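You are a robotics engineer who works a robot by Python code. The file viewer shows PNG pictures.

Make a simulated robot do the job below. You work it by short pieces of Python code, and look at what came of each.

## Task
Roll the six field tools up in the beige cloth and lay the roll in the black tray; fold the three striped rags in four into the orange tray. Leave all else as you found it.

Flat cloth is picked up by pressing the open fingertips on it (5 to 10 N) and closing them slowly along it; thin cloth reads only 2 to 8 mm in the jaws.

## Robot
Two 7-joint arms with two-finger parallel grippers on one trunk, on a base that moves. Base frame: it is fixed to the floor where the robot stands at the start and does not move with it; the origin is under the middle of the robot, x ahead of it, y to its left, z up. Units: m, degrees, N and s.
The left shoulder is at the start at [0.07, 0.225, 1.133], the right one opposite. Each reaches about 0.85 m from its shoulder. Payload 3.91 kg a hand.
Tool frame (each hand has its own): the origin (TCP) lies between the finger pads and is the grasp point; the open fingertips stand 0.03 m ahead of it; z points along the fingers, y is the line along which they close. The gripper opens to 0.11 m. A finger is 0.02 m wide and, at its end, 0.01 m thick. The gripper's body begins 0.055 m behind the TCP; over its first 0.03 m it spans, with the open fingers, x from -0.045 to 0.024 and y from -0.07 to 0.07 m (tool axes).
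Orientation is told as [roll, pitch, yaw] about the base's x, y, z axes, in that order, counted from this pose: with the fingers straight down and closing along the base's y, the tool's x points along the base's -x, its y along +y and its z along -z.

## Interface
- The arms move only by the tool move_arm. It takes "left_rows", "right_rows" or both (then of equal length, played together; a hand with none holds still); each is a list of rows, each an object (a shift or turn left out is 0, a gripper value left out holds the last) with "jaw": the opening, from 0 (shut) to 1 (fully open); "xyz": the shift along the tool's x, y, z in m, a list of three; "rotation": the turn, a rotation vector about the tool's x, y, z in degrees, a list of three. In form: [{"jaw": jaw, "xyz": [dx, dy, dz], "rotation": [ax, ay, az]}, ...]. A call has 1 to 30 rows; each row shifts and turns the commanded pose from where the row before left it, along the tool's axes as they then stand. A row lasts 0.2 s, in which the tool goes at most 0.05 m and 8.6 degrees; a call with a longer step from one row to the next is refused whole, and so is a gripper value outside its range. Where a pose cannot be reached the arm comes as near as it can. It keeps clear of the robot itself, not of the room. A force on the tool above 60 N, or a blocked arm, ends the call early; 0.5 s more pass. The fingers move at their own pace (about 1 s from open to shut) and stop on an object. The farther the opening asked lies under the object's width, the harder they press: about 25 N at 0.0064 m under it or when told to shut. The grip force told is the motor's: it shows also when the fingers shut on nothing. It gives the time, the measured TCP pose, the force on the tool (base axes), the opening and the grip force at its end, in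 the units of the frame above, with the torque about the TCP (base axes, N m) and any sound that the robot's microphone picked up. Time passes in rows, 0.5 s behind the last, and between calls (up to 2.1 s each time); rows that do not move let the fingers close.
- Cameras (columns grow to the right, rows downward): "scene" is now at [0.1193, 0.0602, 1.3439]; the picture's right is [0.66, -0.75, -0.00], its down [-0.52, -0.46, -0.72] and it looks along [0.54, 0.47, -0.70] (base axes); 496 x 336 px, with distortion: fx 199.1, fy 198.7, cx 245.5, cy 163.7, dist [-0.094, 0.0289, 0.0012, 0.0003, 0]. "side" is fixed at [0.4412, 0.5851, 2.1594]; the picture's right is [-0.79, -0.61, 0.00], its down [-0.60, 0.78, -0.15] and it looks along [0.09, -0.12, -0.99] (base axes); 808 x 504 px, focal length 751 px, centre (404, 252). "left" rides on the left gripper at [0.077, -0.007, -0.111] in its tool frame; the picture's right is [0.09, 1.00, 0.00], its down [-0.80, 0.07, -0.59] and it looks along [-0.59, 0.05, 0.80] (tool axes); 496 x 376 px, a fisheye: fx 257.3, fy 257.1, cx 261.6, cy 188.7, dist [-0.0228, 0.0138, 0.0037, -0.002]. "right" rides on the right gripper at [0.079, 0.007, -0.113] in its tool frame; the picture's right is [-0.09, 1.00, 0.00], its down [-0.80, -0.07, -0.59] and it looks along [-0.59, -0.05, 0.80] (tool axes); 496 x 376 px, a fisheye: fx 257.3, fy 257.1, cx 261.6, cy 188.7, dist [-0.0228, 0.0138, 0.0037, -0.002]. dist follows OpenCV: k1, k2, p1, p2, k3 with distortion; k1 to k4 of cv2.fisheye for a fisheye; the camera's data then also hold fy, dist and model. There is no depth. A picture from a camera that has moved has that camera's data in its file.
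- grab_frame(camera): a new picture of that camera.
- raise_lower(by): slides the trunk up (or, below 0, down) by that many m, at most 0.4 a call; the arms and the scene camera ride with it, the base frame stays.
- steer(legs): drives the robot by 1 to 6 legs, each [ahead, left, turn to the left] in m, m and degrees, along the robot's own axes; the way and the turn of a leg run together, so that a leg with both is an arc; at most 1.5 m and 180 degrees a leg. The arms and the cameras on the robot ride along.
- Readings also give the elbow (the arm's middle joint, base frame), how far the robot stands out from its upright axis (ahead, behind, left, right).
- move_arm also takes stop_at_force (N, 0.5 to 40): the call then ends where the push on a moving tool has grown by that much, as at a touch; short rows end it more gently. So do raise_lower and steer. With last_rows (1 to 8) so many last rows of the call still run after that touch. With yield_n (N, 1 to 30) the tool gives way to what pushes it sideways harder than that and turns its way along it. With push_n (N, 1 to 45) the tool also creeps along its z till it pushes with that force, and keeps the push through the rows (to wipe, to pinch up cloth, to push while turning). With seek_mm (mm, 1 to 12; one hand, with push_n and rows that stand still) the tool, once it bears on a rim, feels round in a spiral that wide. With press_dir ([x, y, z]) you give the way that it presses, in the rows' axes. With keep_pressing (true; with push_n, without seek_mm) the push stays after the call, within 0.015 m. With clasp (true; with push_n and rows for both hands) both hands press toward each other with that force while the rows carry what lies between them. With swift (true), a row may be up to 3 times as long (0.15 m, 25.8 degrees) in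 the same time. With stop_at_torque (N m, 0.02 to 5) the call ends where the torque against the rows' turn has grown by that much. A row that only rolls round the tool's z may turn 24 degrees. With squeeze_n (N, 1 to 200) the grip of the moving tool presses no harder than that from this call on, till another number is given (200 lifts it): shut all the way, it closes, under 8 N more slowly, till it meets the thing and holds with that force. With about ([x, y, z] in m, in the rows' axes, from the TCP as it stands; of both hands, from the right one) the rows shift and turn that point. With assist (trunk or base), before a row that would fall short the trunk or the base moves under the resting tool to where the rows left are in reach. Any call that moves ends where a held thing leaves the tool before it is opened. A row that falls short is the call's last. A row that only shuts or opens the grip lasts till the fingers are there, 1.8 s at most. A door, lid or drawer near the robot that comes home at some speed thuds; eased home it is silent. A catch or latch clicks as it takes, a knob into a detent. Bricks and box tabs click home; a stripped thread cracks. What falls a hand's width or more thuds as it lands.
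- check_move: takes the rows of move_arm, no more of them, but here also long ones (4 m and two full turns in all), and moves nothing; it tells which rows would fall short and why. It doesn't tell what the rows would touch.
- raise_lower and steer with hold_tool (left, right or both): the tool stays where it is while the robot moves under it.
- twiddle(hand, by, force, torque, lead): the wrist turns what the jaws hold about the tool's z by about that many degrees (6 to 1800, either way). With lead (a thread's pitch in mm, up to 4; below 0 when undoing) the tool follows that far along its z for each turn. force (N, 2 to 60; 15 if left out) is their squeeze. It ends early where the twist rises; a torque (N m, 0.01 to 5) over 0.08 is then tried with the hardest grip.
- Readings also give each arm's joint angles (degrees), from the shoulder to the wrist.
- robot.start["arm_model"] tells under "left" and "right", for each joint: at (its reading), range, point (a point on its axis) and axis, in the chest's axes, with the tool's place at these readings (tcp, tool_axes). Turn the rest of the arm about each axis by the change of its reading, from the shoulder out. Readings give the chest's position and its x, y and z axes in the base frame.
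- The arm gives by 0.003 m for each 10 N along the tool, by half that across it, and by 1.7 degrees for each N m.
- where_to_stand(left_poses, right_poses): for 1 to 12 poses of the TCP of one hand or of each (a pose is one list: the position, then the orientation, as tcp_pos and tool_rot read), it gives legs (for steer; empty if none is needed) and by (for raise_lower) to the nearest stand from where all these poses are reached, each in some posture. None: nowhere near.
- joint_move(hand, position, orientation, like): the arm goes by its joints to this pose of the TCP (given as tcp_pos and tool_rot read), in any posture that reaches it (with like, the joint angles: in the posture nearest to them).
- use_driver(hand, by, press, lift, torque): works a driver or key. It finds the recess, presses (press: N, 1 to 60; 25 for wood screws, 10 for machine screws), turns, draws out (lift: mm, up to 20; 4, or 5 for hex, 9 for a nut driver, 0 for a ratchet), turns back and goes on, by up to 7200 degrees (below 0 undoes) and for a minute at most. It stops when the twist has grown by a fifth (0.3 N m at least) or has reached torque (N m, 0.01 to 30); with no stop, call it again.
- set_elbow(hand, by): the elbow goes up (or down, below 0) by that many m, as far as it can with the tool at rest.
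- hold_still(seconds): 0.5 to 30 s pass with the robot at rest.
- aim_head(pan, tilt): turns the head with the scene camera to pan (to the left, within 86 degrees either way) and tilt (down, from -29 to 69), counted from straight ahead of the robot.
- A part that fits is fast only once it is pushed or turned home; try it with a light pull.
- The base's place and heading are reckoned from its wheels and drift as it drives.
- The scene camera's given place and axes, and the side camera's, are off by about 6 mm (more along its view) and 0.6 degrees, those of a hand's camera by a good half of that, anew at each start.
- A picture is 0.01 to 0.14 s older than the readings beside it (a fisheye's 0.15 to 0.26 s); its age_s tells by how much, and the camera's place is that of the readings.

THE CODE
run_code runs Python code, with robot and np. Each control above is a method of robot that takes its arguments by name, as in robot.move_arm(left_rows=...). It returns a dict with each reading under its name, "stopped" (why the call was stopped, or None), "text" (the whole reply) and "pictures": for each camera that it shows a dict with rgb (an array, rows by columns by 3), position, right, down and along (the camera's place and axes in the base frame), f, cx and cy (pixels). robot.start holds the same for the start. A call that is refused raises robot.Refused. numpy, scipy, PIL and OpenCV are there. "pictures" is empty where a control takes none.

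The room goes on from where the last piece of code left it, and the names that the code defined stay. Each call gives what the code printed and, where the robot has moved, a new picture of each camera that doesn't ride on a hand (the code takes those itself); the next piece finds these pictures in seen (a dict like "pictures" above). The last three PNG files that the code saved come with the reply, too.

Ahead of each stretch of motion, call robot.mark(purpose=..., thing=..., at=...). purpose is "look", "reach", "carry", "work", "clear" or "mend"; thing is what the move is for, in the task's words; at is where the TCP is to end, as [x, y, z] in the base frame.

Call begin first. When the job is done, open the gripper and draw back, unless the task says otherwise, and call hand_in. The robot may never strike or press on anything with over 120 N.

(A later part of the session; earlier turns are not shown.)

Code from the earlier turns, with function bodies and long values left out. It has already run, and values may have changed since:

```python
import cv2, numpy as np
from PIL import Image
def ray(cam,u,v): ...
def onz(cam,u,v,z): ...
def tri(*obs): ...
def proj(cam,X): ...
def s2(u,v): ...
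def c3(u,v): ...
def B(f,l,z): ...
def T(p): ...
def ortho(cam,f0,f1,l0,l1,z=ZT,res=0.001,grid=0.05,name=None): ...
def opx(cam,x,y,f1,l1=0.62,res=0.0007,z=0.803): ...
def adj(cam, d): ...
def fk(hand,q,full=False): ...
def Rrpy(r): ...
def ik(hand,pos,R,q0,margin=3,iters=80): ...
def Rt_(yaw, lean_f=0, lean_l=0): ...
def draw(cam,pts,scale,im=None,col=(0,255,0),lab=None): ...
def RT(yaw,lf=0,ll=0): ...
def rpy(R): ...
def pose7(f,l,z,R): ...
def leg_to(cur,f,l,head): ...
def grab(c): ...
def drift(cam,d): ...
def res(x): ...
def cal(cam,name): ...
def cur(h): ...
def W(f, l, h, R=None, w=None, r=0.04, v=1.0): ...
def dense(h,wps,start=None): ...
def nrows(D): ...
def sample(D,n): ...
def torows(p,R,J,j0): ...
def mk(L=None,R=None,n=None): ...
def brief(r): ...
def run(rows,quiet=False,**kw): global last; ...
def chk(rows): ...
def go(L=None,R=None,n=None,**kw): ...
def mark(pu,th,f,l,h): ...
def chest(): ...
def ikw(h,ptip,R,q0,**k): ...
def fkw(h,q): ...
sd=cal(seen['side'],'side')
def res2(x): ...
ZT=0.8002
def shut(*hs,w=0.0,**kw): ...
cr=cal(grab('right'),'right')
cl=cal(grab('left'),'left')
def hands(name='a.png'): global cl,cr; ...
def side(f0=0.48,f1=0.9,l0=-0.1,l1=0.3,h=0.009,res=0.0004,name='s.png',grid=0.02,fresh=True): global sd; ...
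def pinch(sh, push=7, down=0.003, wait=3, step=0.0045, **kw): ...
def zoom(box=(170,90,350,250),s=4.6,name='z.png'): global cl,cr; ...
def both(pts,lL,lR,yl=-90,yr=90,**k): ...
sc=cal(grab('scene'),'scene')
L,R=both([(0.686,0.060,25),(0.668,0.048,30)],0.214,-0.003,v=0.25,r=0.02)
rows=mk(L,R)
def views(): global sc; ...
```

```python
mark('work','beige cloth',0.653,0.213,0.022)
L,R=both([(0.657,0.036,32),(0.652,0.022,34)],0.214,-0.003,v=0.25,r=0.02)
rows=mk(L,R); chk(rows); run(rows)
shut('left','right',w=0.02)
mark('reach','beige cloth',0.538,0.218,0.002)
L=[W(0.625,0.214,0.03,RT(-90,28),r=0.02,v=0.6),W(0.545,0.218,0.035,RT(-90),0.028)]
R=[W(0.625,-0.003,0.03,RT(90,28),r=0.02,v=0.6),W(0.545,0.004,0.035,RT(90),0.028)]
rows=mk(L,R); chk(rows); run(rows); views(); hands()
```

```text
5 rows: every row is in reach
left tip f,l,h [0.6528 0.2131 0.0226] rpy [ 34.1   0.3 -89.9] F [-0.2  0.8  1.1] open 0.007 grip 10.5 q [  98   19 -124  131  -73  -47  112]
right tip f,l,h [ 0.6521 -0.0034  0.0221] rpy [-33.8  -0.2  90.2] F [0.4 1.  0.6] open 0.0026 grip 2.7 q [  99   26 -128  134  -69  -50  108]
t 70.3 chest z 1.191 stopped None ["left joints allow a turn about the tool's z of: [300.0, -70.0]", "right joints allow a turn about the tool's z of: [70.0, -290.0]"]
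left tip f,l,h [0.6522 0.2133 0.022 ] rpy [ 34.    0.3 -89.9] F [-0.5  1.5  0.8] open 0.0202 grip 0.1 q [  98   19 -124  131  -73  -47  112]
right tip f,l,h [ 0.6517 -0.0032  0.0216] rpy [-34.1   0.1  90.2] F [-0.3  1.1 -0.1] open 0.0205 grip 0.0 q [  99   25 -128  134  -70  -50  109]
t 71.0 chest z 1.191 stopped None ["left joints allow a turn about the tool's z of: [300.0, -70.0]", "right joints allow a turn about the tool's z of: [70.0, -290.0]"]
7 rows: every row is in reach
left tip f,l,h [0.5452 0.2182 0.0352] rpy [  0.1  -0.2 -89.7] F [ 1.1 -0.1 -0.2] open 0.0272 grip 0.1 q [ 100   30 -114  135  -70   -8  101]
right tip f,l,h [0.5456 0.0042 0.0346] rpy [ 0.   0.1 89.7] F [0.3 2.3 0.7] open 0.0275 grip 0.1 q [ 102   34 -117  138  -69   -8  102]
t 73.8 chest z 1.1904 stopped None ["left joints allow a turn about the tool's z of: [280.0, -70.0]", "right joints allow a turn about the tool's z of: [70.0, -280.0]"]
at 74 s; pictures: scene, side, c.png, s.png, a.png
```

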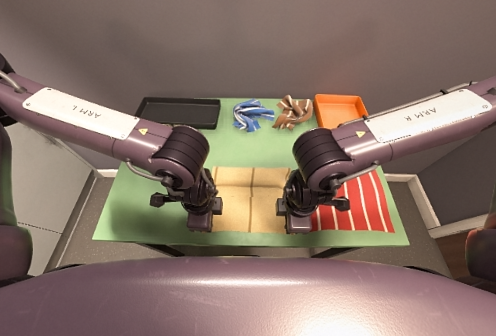

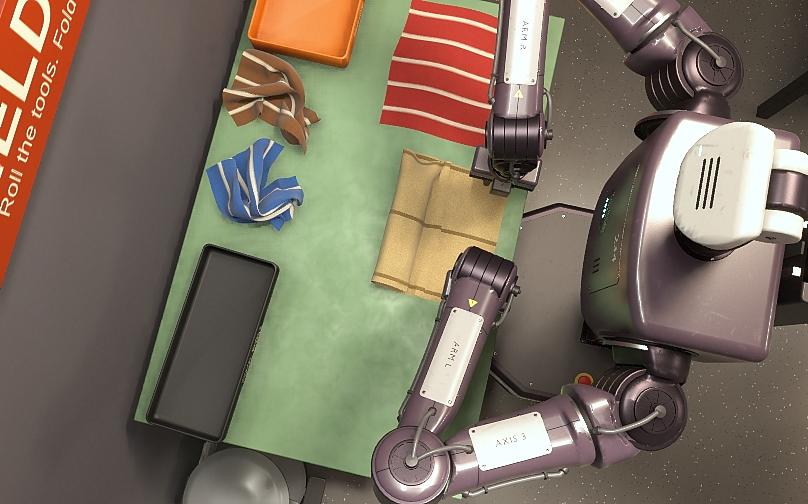

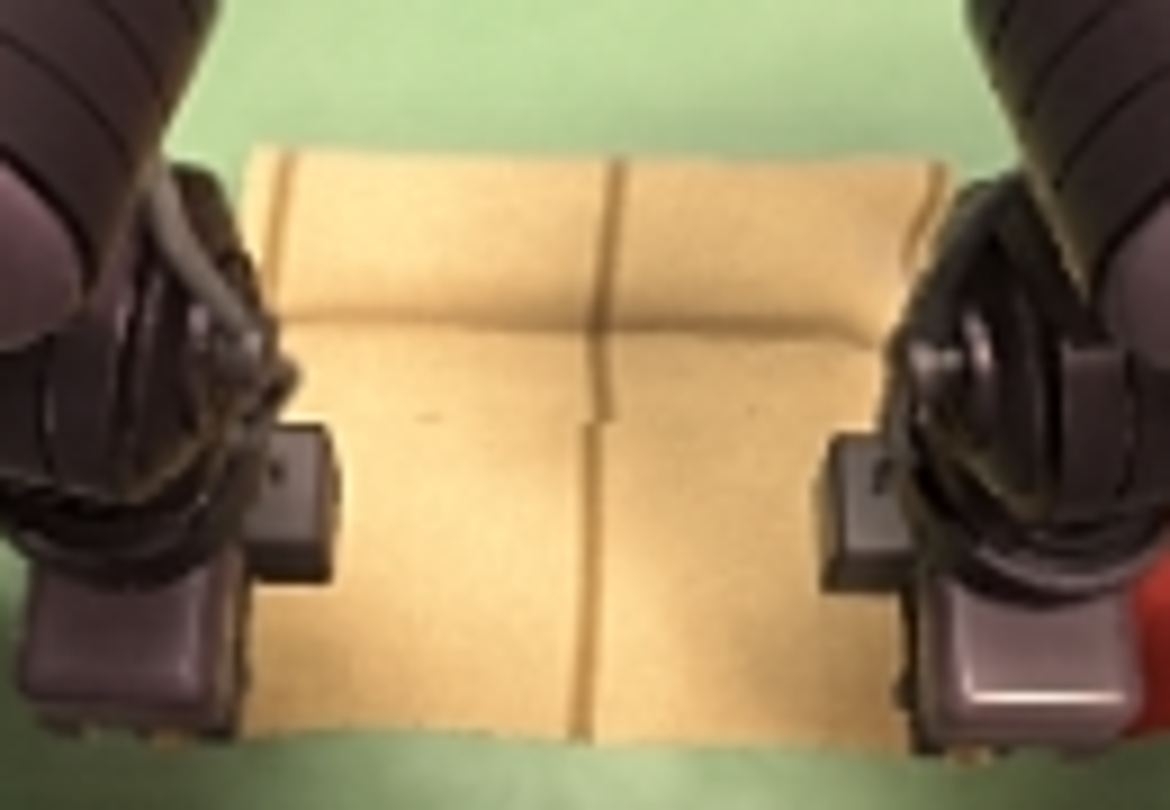

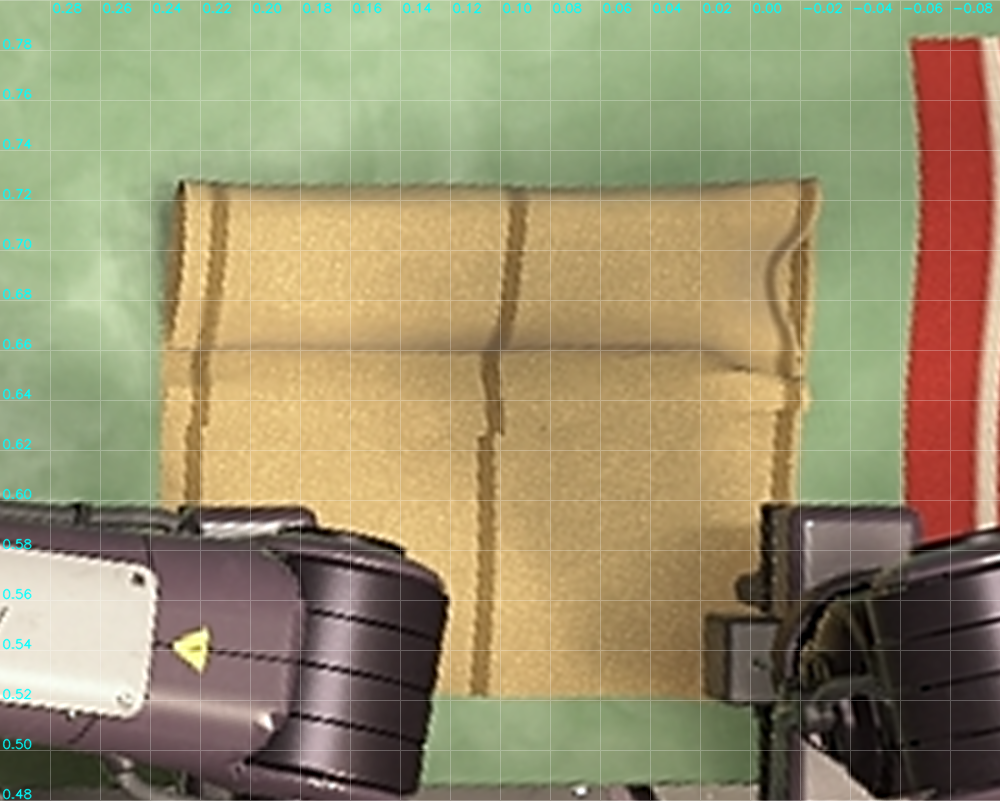

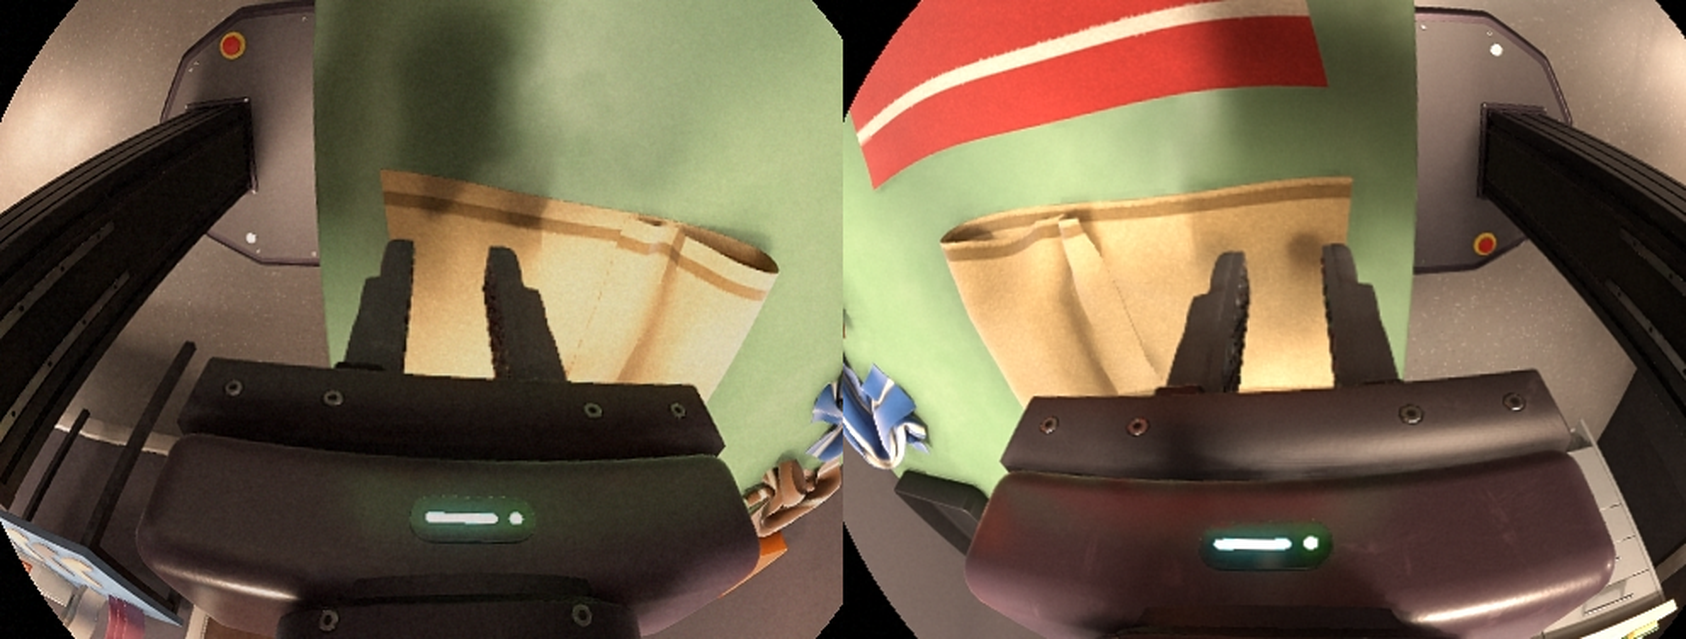

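```python
mark('reach','beige cloth',0.5395,0.219,0.002)
go(L=[W(0.5395,0.219,0.02,r=0.008),W(0.5395,0.219,0.006,v=0.6)],R=[W(0.539,0.004,0.02,r=0.008),W(0.539,0.004,0.006,v=0.6)],quiet=True)
hands()
a=ortho(cl,0.48,0.62,0.15,0.29,z=ZT+0.002,res=0.00025,grid=0.01);b=ortho(cr,0.48,0.62,-0.07,0.07,z=ZT+0.002,res=0.00025,grid=0.01)
Image.fromarray(np.hstack([a,b])).save('b.png')
mark('work','beige cloth',0.551,0.219,0.002)
pinch({'left':1,'right':-1},squeeze_n=25); zoom()
```

```text
left tip f,l,h [0.5506 0.2183 0.0012] rpy [  0.   -0.4 -89.9] F [-0.8  0.2  5.2] open 0.0019 grip 25.1 q [  95   30 -118  131  -67  -13   96]
right tip f,l,h [0.549  0.0049 0.0007] rpy [ 0.3 -0.1 90. ] F [-2.9  0.4  6.6] open 0.0029 grip 3.8 q [  97   33 -120  133  -66  -13   97]
t 77.4 chest z 1.1905 stopped None ["left joints allow a turn about the tool's z of: [280.0, -80.0]", "right joints allow a turn about the tool's z of: [80.0, -280.0]"]
at 77 s; pictures: scene, side, a.png, b.png, z.png
```

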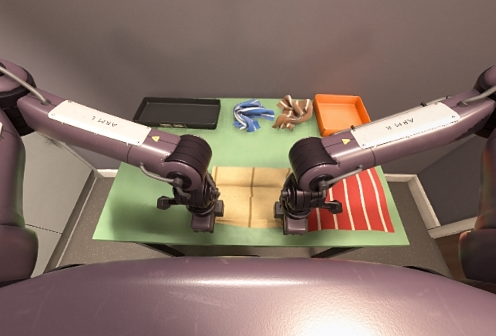

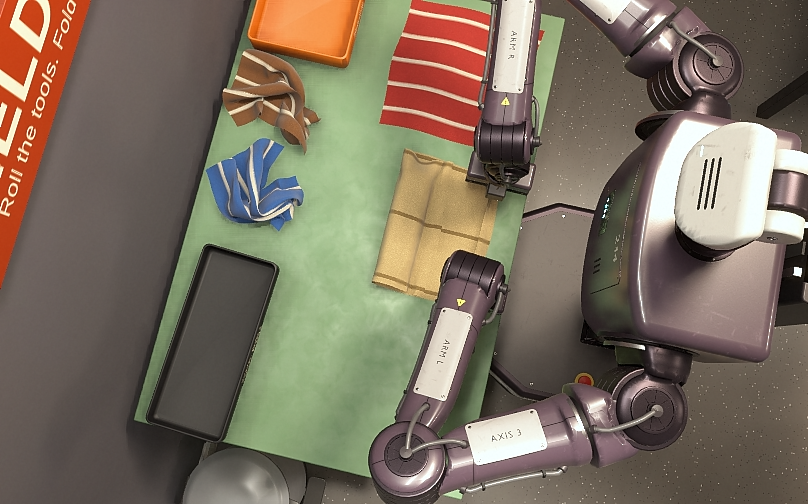

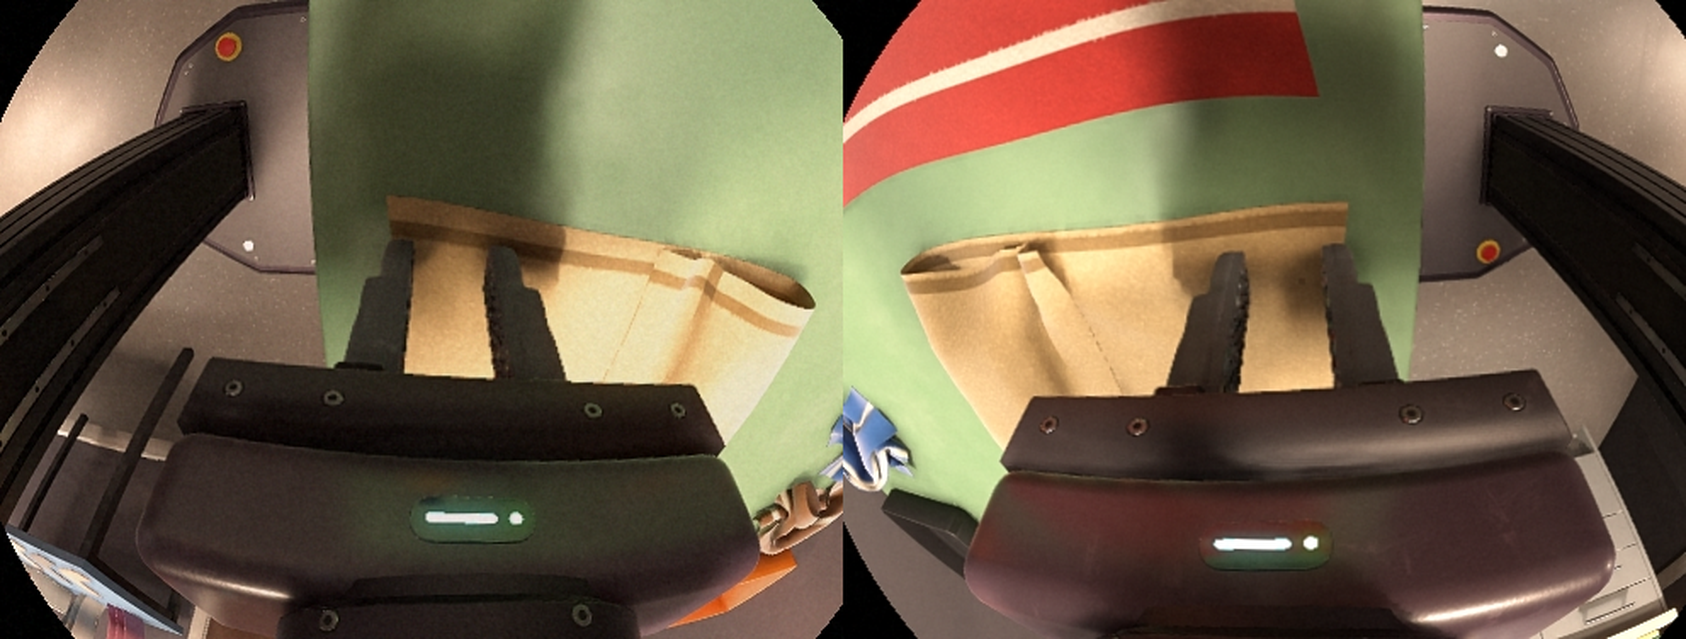

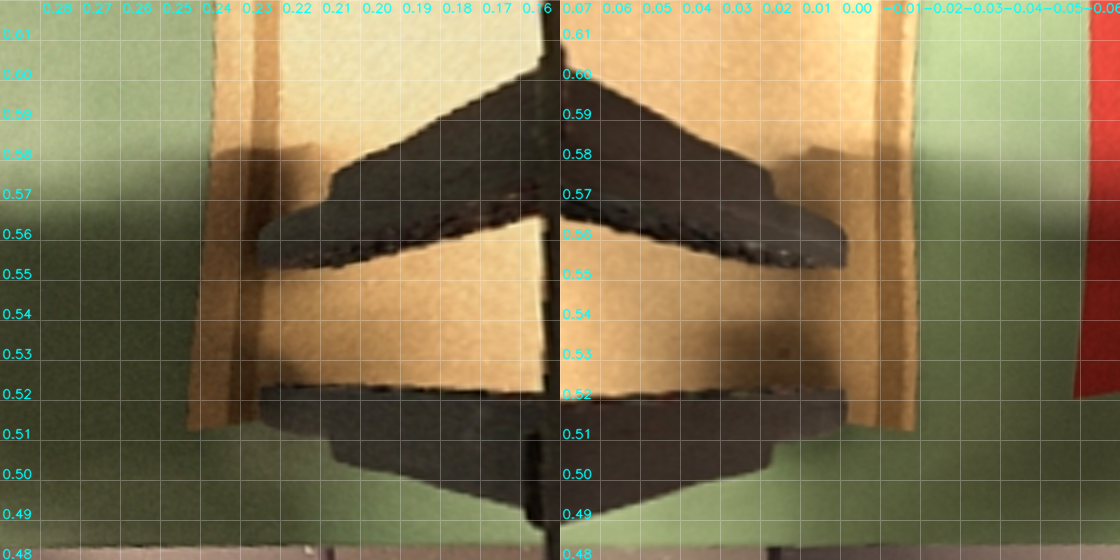

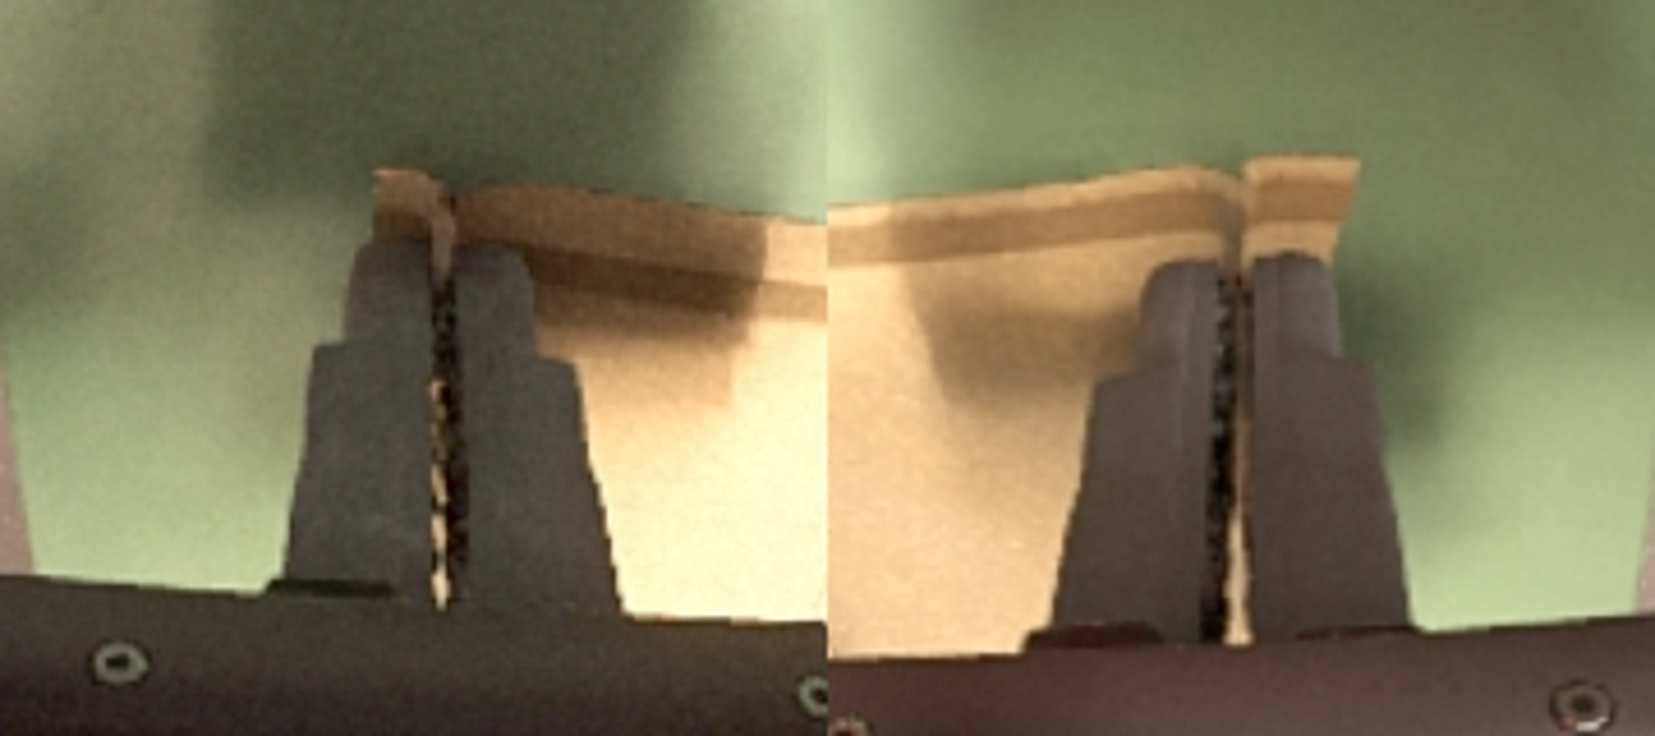

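```python
mark('work','beige cloth',0.739,0.219,0.022)
L,R=both([(0.554,0.025,0),(0.572,0.056,-2),(0.609,0.090,-6),(0.657,0.104,-12),(0.704,0.094,-18),(0.732,0.068,-24),(0.742,0.040,-28),(0.739,0.022,-30)],0.2185,0.004,v=0.45,r=0.02)
for w in L[-2:]+R[-2:]: w['v']=0.25
rows=mk(L,R); chk(rows)
```

```text
19 rows: every row is in reach
at 77 s; pictures: scene, side
```

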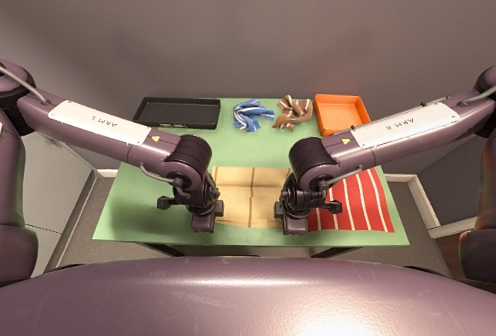

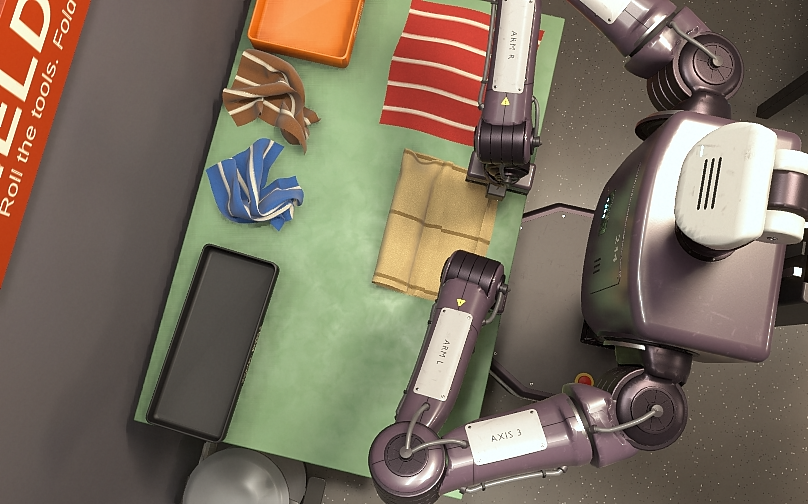

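```python
run(rows); views(); hands()
```

```text
left tip f,l,h [0.7396 0.2189 0.0206] rpy [-29.7   0.3 -89.9] F [-0.4 -2.6  0.1] open 0.0019 grip 24.8 q [  97    0 -135   56  -77   54   46]
right tip f,l,h [0.7401 0.0026 0.0216] rpy [29.7 -0.1 89.8] F [-0.3  4.1 -1.3] open 0.0016 grip 24.7 q [  99    6 -135   62  -74   52   50]
t 82.3 chest z 1.1906 stopped None ["left joints allow a turn about the tool's z of: [230.0, -130.0]", "right joints allow a turn about the tool's z of: [130.0, -230.0]"]
at 82 s; pictures: scene, side, c.png, s.png, a.png
```

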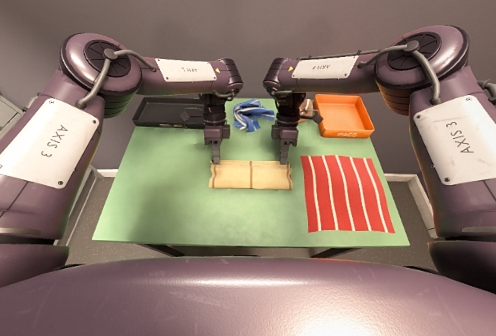

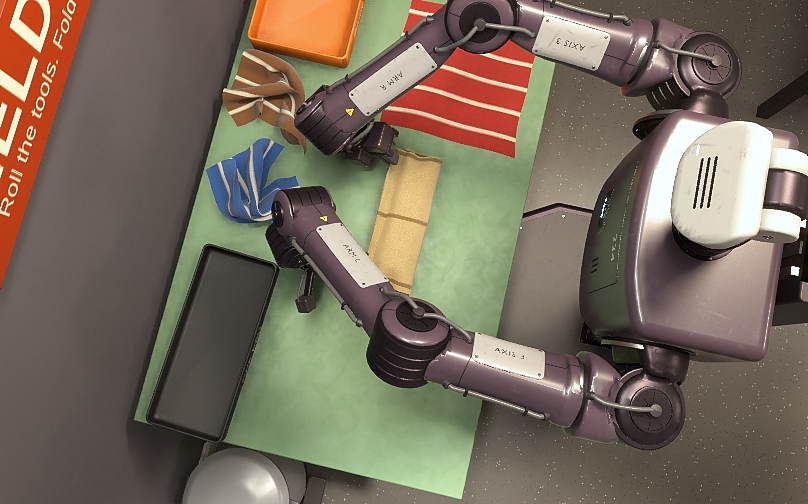

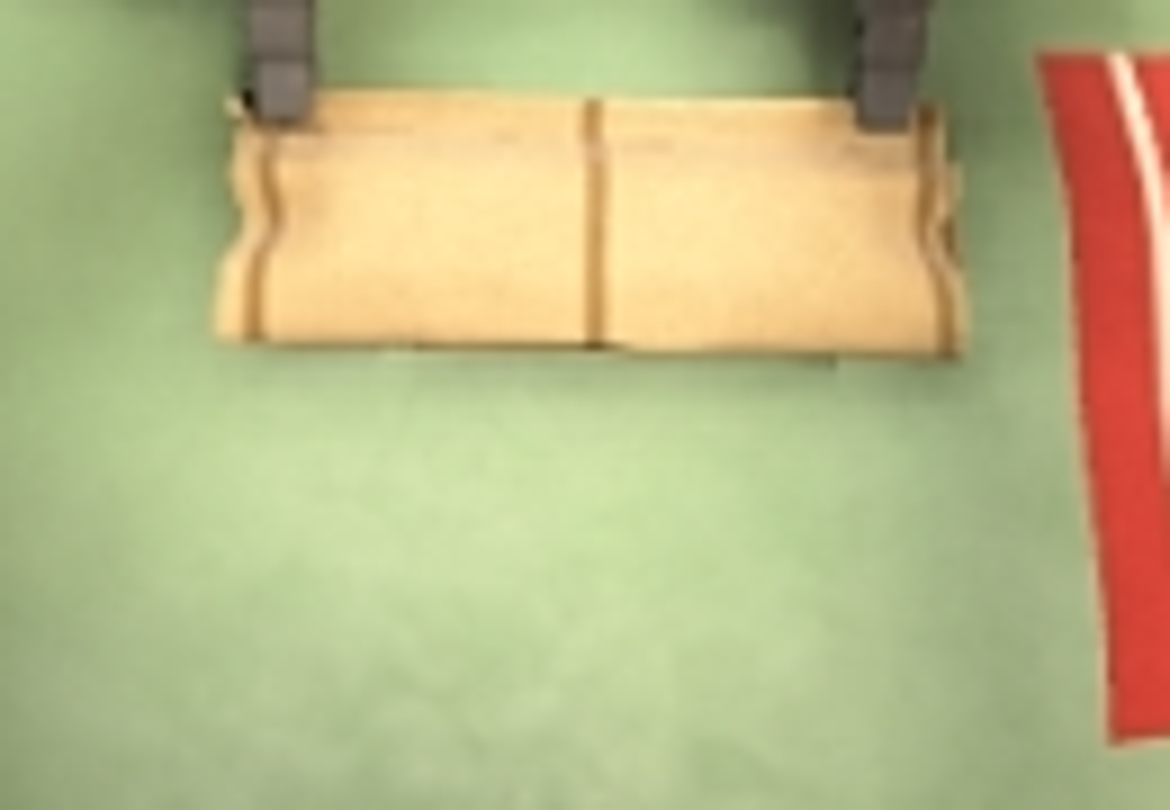

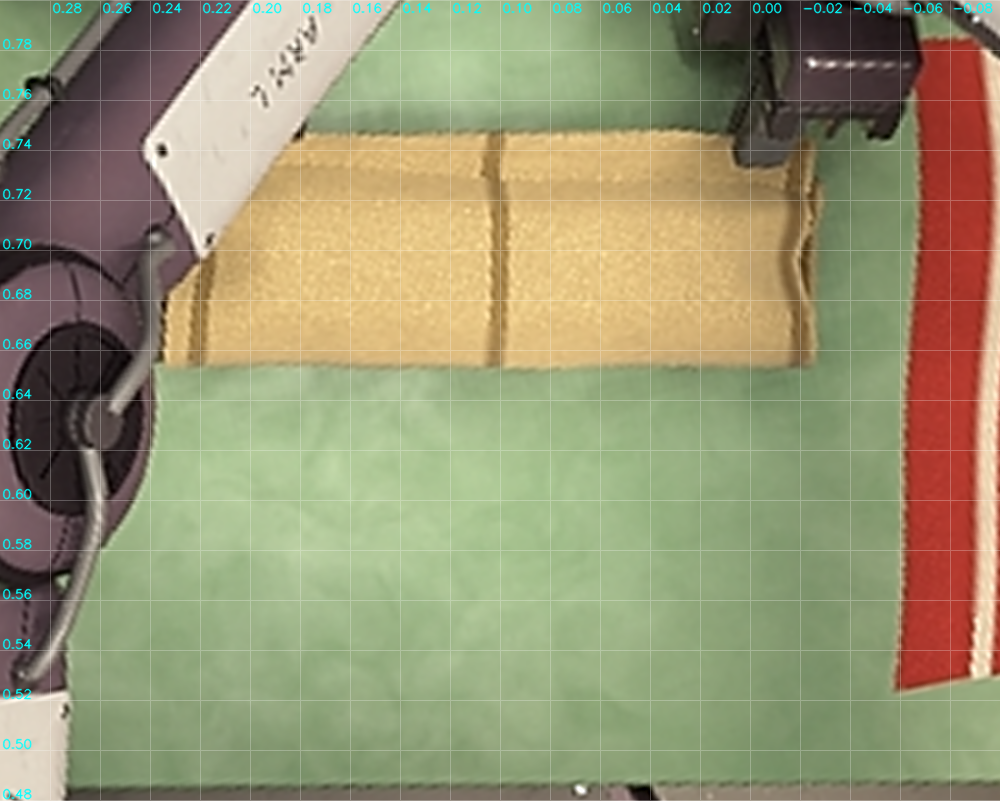

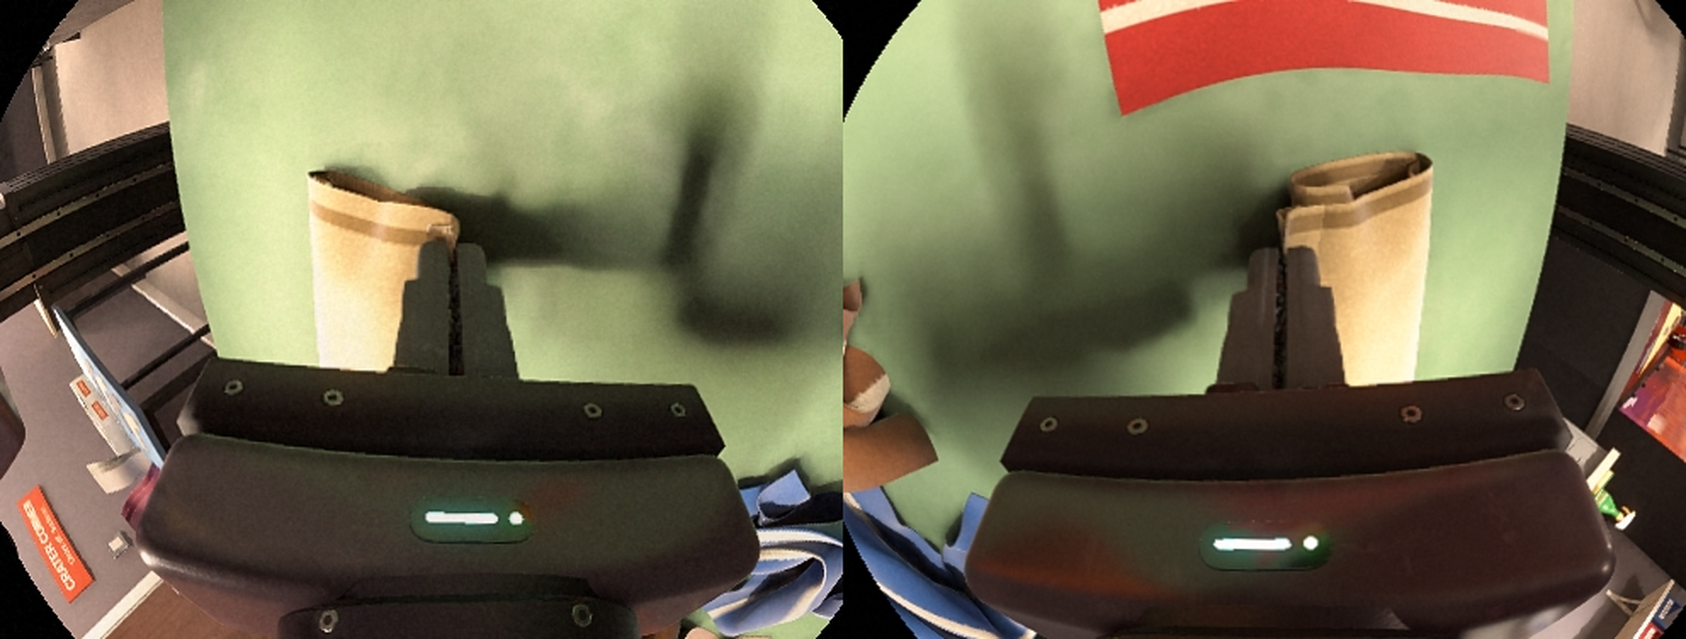

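```python
mark('work','beige cloth',0.751,0.219,0.016)
L,R=both([(0.751,0.016,-30)],0.2185,0.0035,v=0.15)
go(L,R,quiet=True); zoom((150,70,370,240),3.8)
shut('left','right',w=0.02,quiet=True)
mark('reach','tool roll',0.695,0.108,0.004)
L=[W(0.778,0.218,0.026,RT(-90,-25),r=0.02,v=0.6),W(0.76,0.18,0.07,RT(-90,-12),0.05,r=0.04),W(0.697,0.108,0.065,RT(-90),0.10)]
R=[W(0.778,0.0035,0.026,RT(90,-25),r=0.02,v=0.6),W(0.78,-0.04,0.07,RT(90,-15),0.03,r=0.04),W(0.72,-0.13,0.09,RT(90),0.04)]
rows=mk(L,R); chk(rows); run(rows); hands(); side(0.58,0.86,-0.1,0.3);
```

```text
7 rows: every row is in reach
left tip f,l,h [0.6973 0.1075 0.0641] rpy [ -0.1   0.3 -89.8] F [-1.6  0.5  1.1] open 0.0998 grip 0.0 q [ 106    7 -114   97  -67   13   88]
right tip f,l,h [ 0.7193 -0.1296  0.0907] rpy [-0.1  0.1 90.1] F [-0.8  0.7 -0.6] open 0.0406 grip 0.1 q [ 120   50 -130  112  -69   12   58]
t 87.5 chest z 1.1905 stopped None ["left joints allow a turn about the tool's z of: [280.0, -90.0]", "right joints allow a turn about the tool's z of: [110.0, -230.0]"]
at 88 s; pictures: scene, side, z.png, a.png, s.png
```

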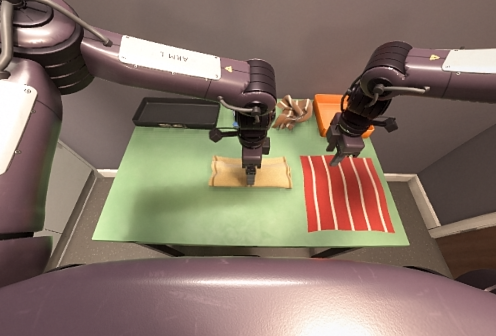

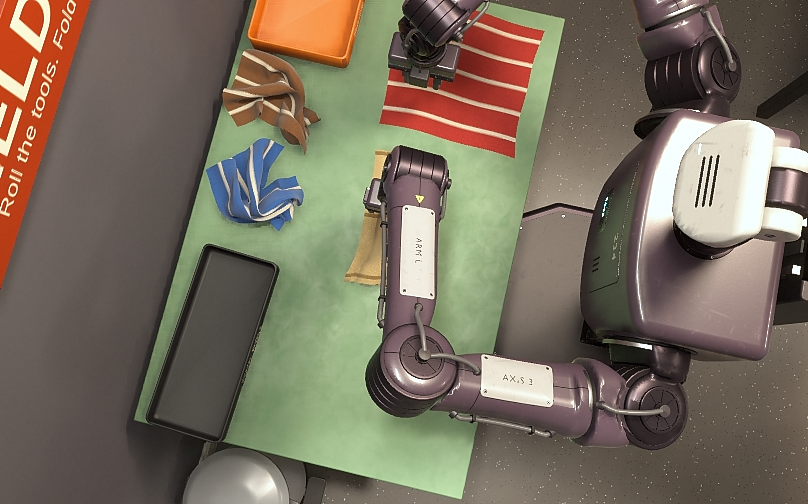

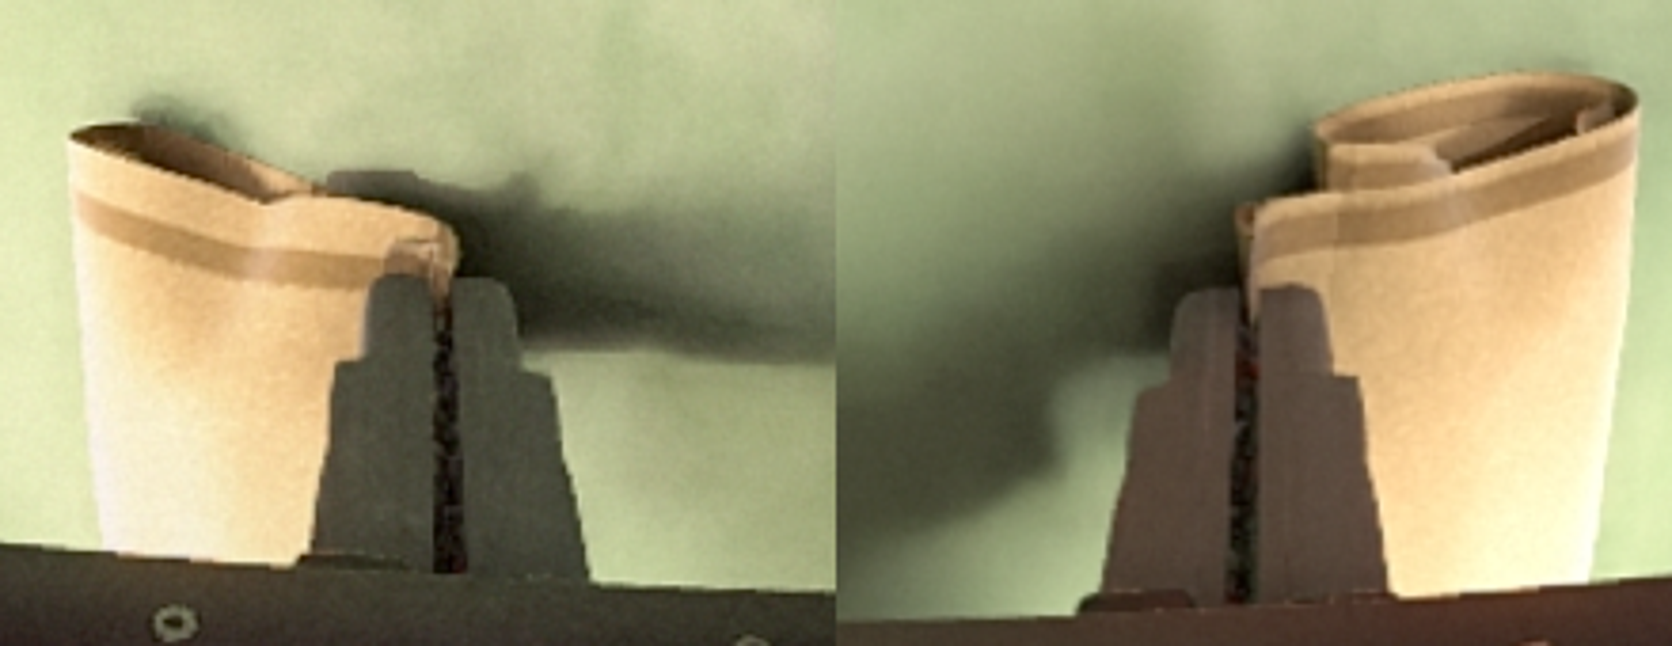

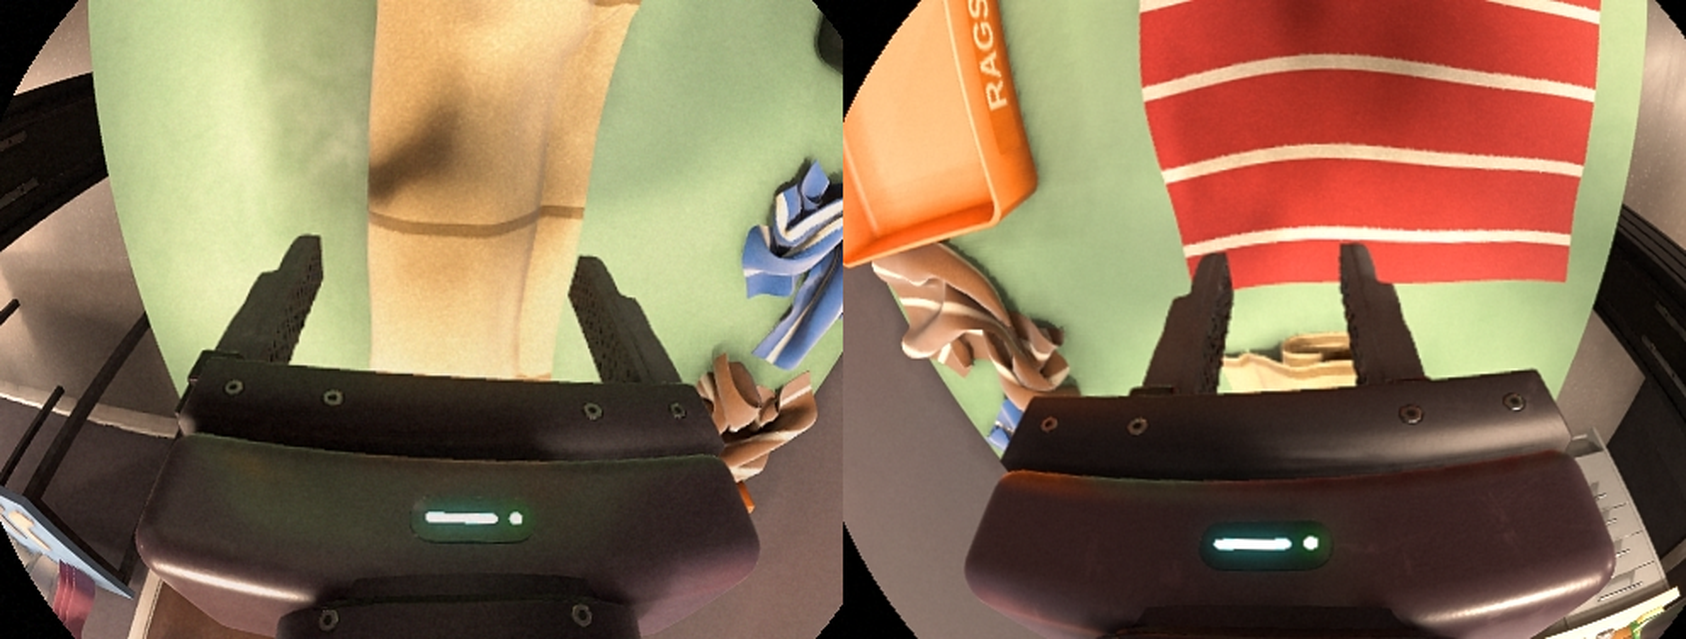

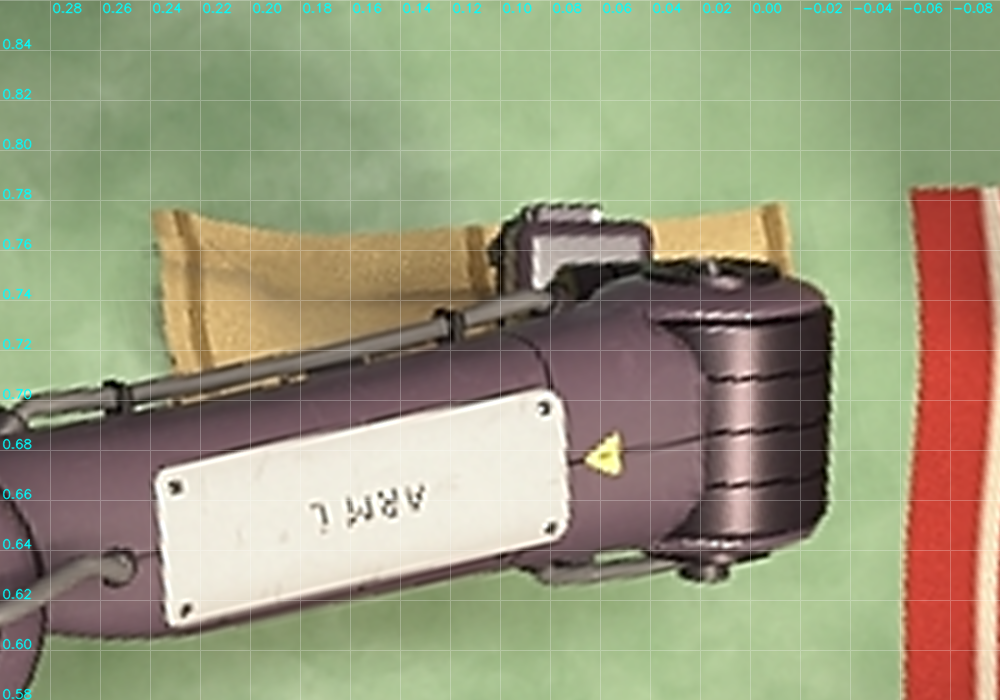

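```python
sc=cal(grab('scene'),'scene')
a=ortho(cl,0.6,0.82,-0.06,0.28,z=ZT+0.008,res=0.0004,grid=0.02); b=ortho(sc,0.6,0.82,-0.06,0.28,z=ZT+0.008,res=0.0004,grid=0.02)
Image.fromarray(np.vstack([a,b])).save('a.png')
g=lambda im:(255*(im/255.)**0.6).astype(np.uint8)
a=ortho(sd,0.86,1.1,0.2,0.62,z=ZT+0.035,res=0.0005,grid=0.02); b=ortho(sc,0.86,1.1,0.2,0.62,z=ZT+0.035,res=0.0005,grid=0.02)
Image.fromarray(g(np.vstack([a,b]))).save('b.png')
Image.fromarray(cr['rgb'][170:250,190:350]).resize((1280,640),Image.BICUBIC).save('c.png')
for lean in (10,15,20):
    rows=mk(L=[W(0.697,0.108,0.004),W(0.72,0.12,0.05),W(0.87,0.40,0.06,RT(-92,lean-5)),W(0.96,0.40,0.05,RT(-92,lean)),W(0.995,0.40,0.016)]); print(lean); chk(rows)
```

```text
10
13 rows: left hand would fall short: row 13 (row 13: joint 3 at its end (1 is at the shoulder); short by 0.013 m and 0.0 degrees; another posture of the arm reaches the last pose; with assist the robot looks for a place from which the rows are in reach)
15
13 rows: every row is in reach
20
13 rows: every row is in reach
at 88 s; pictures: scene, side, a.png, b.png, c.png
```

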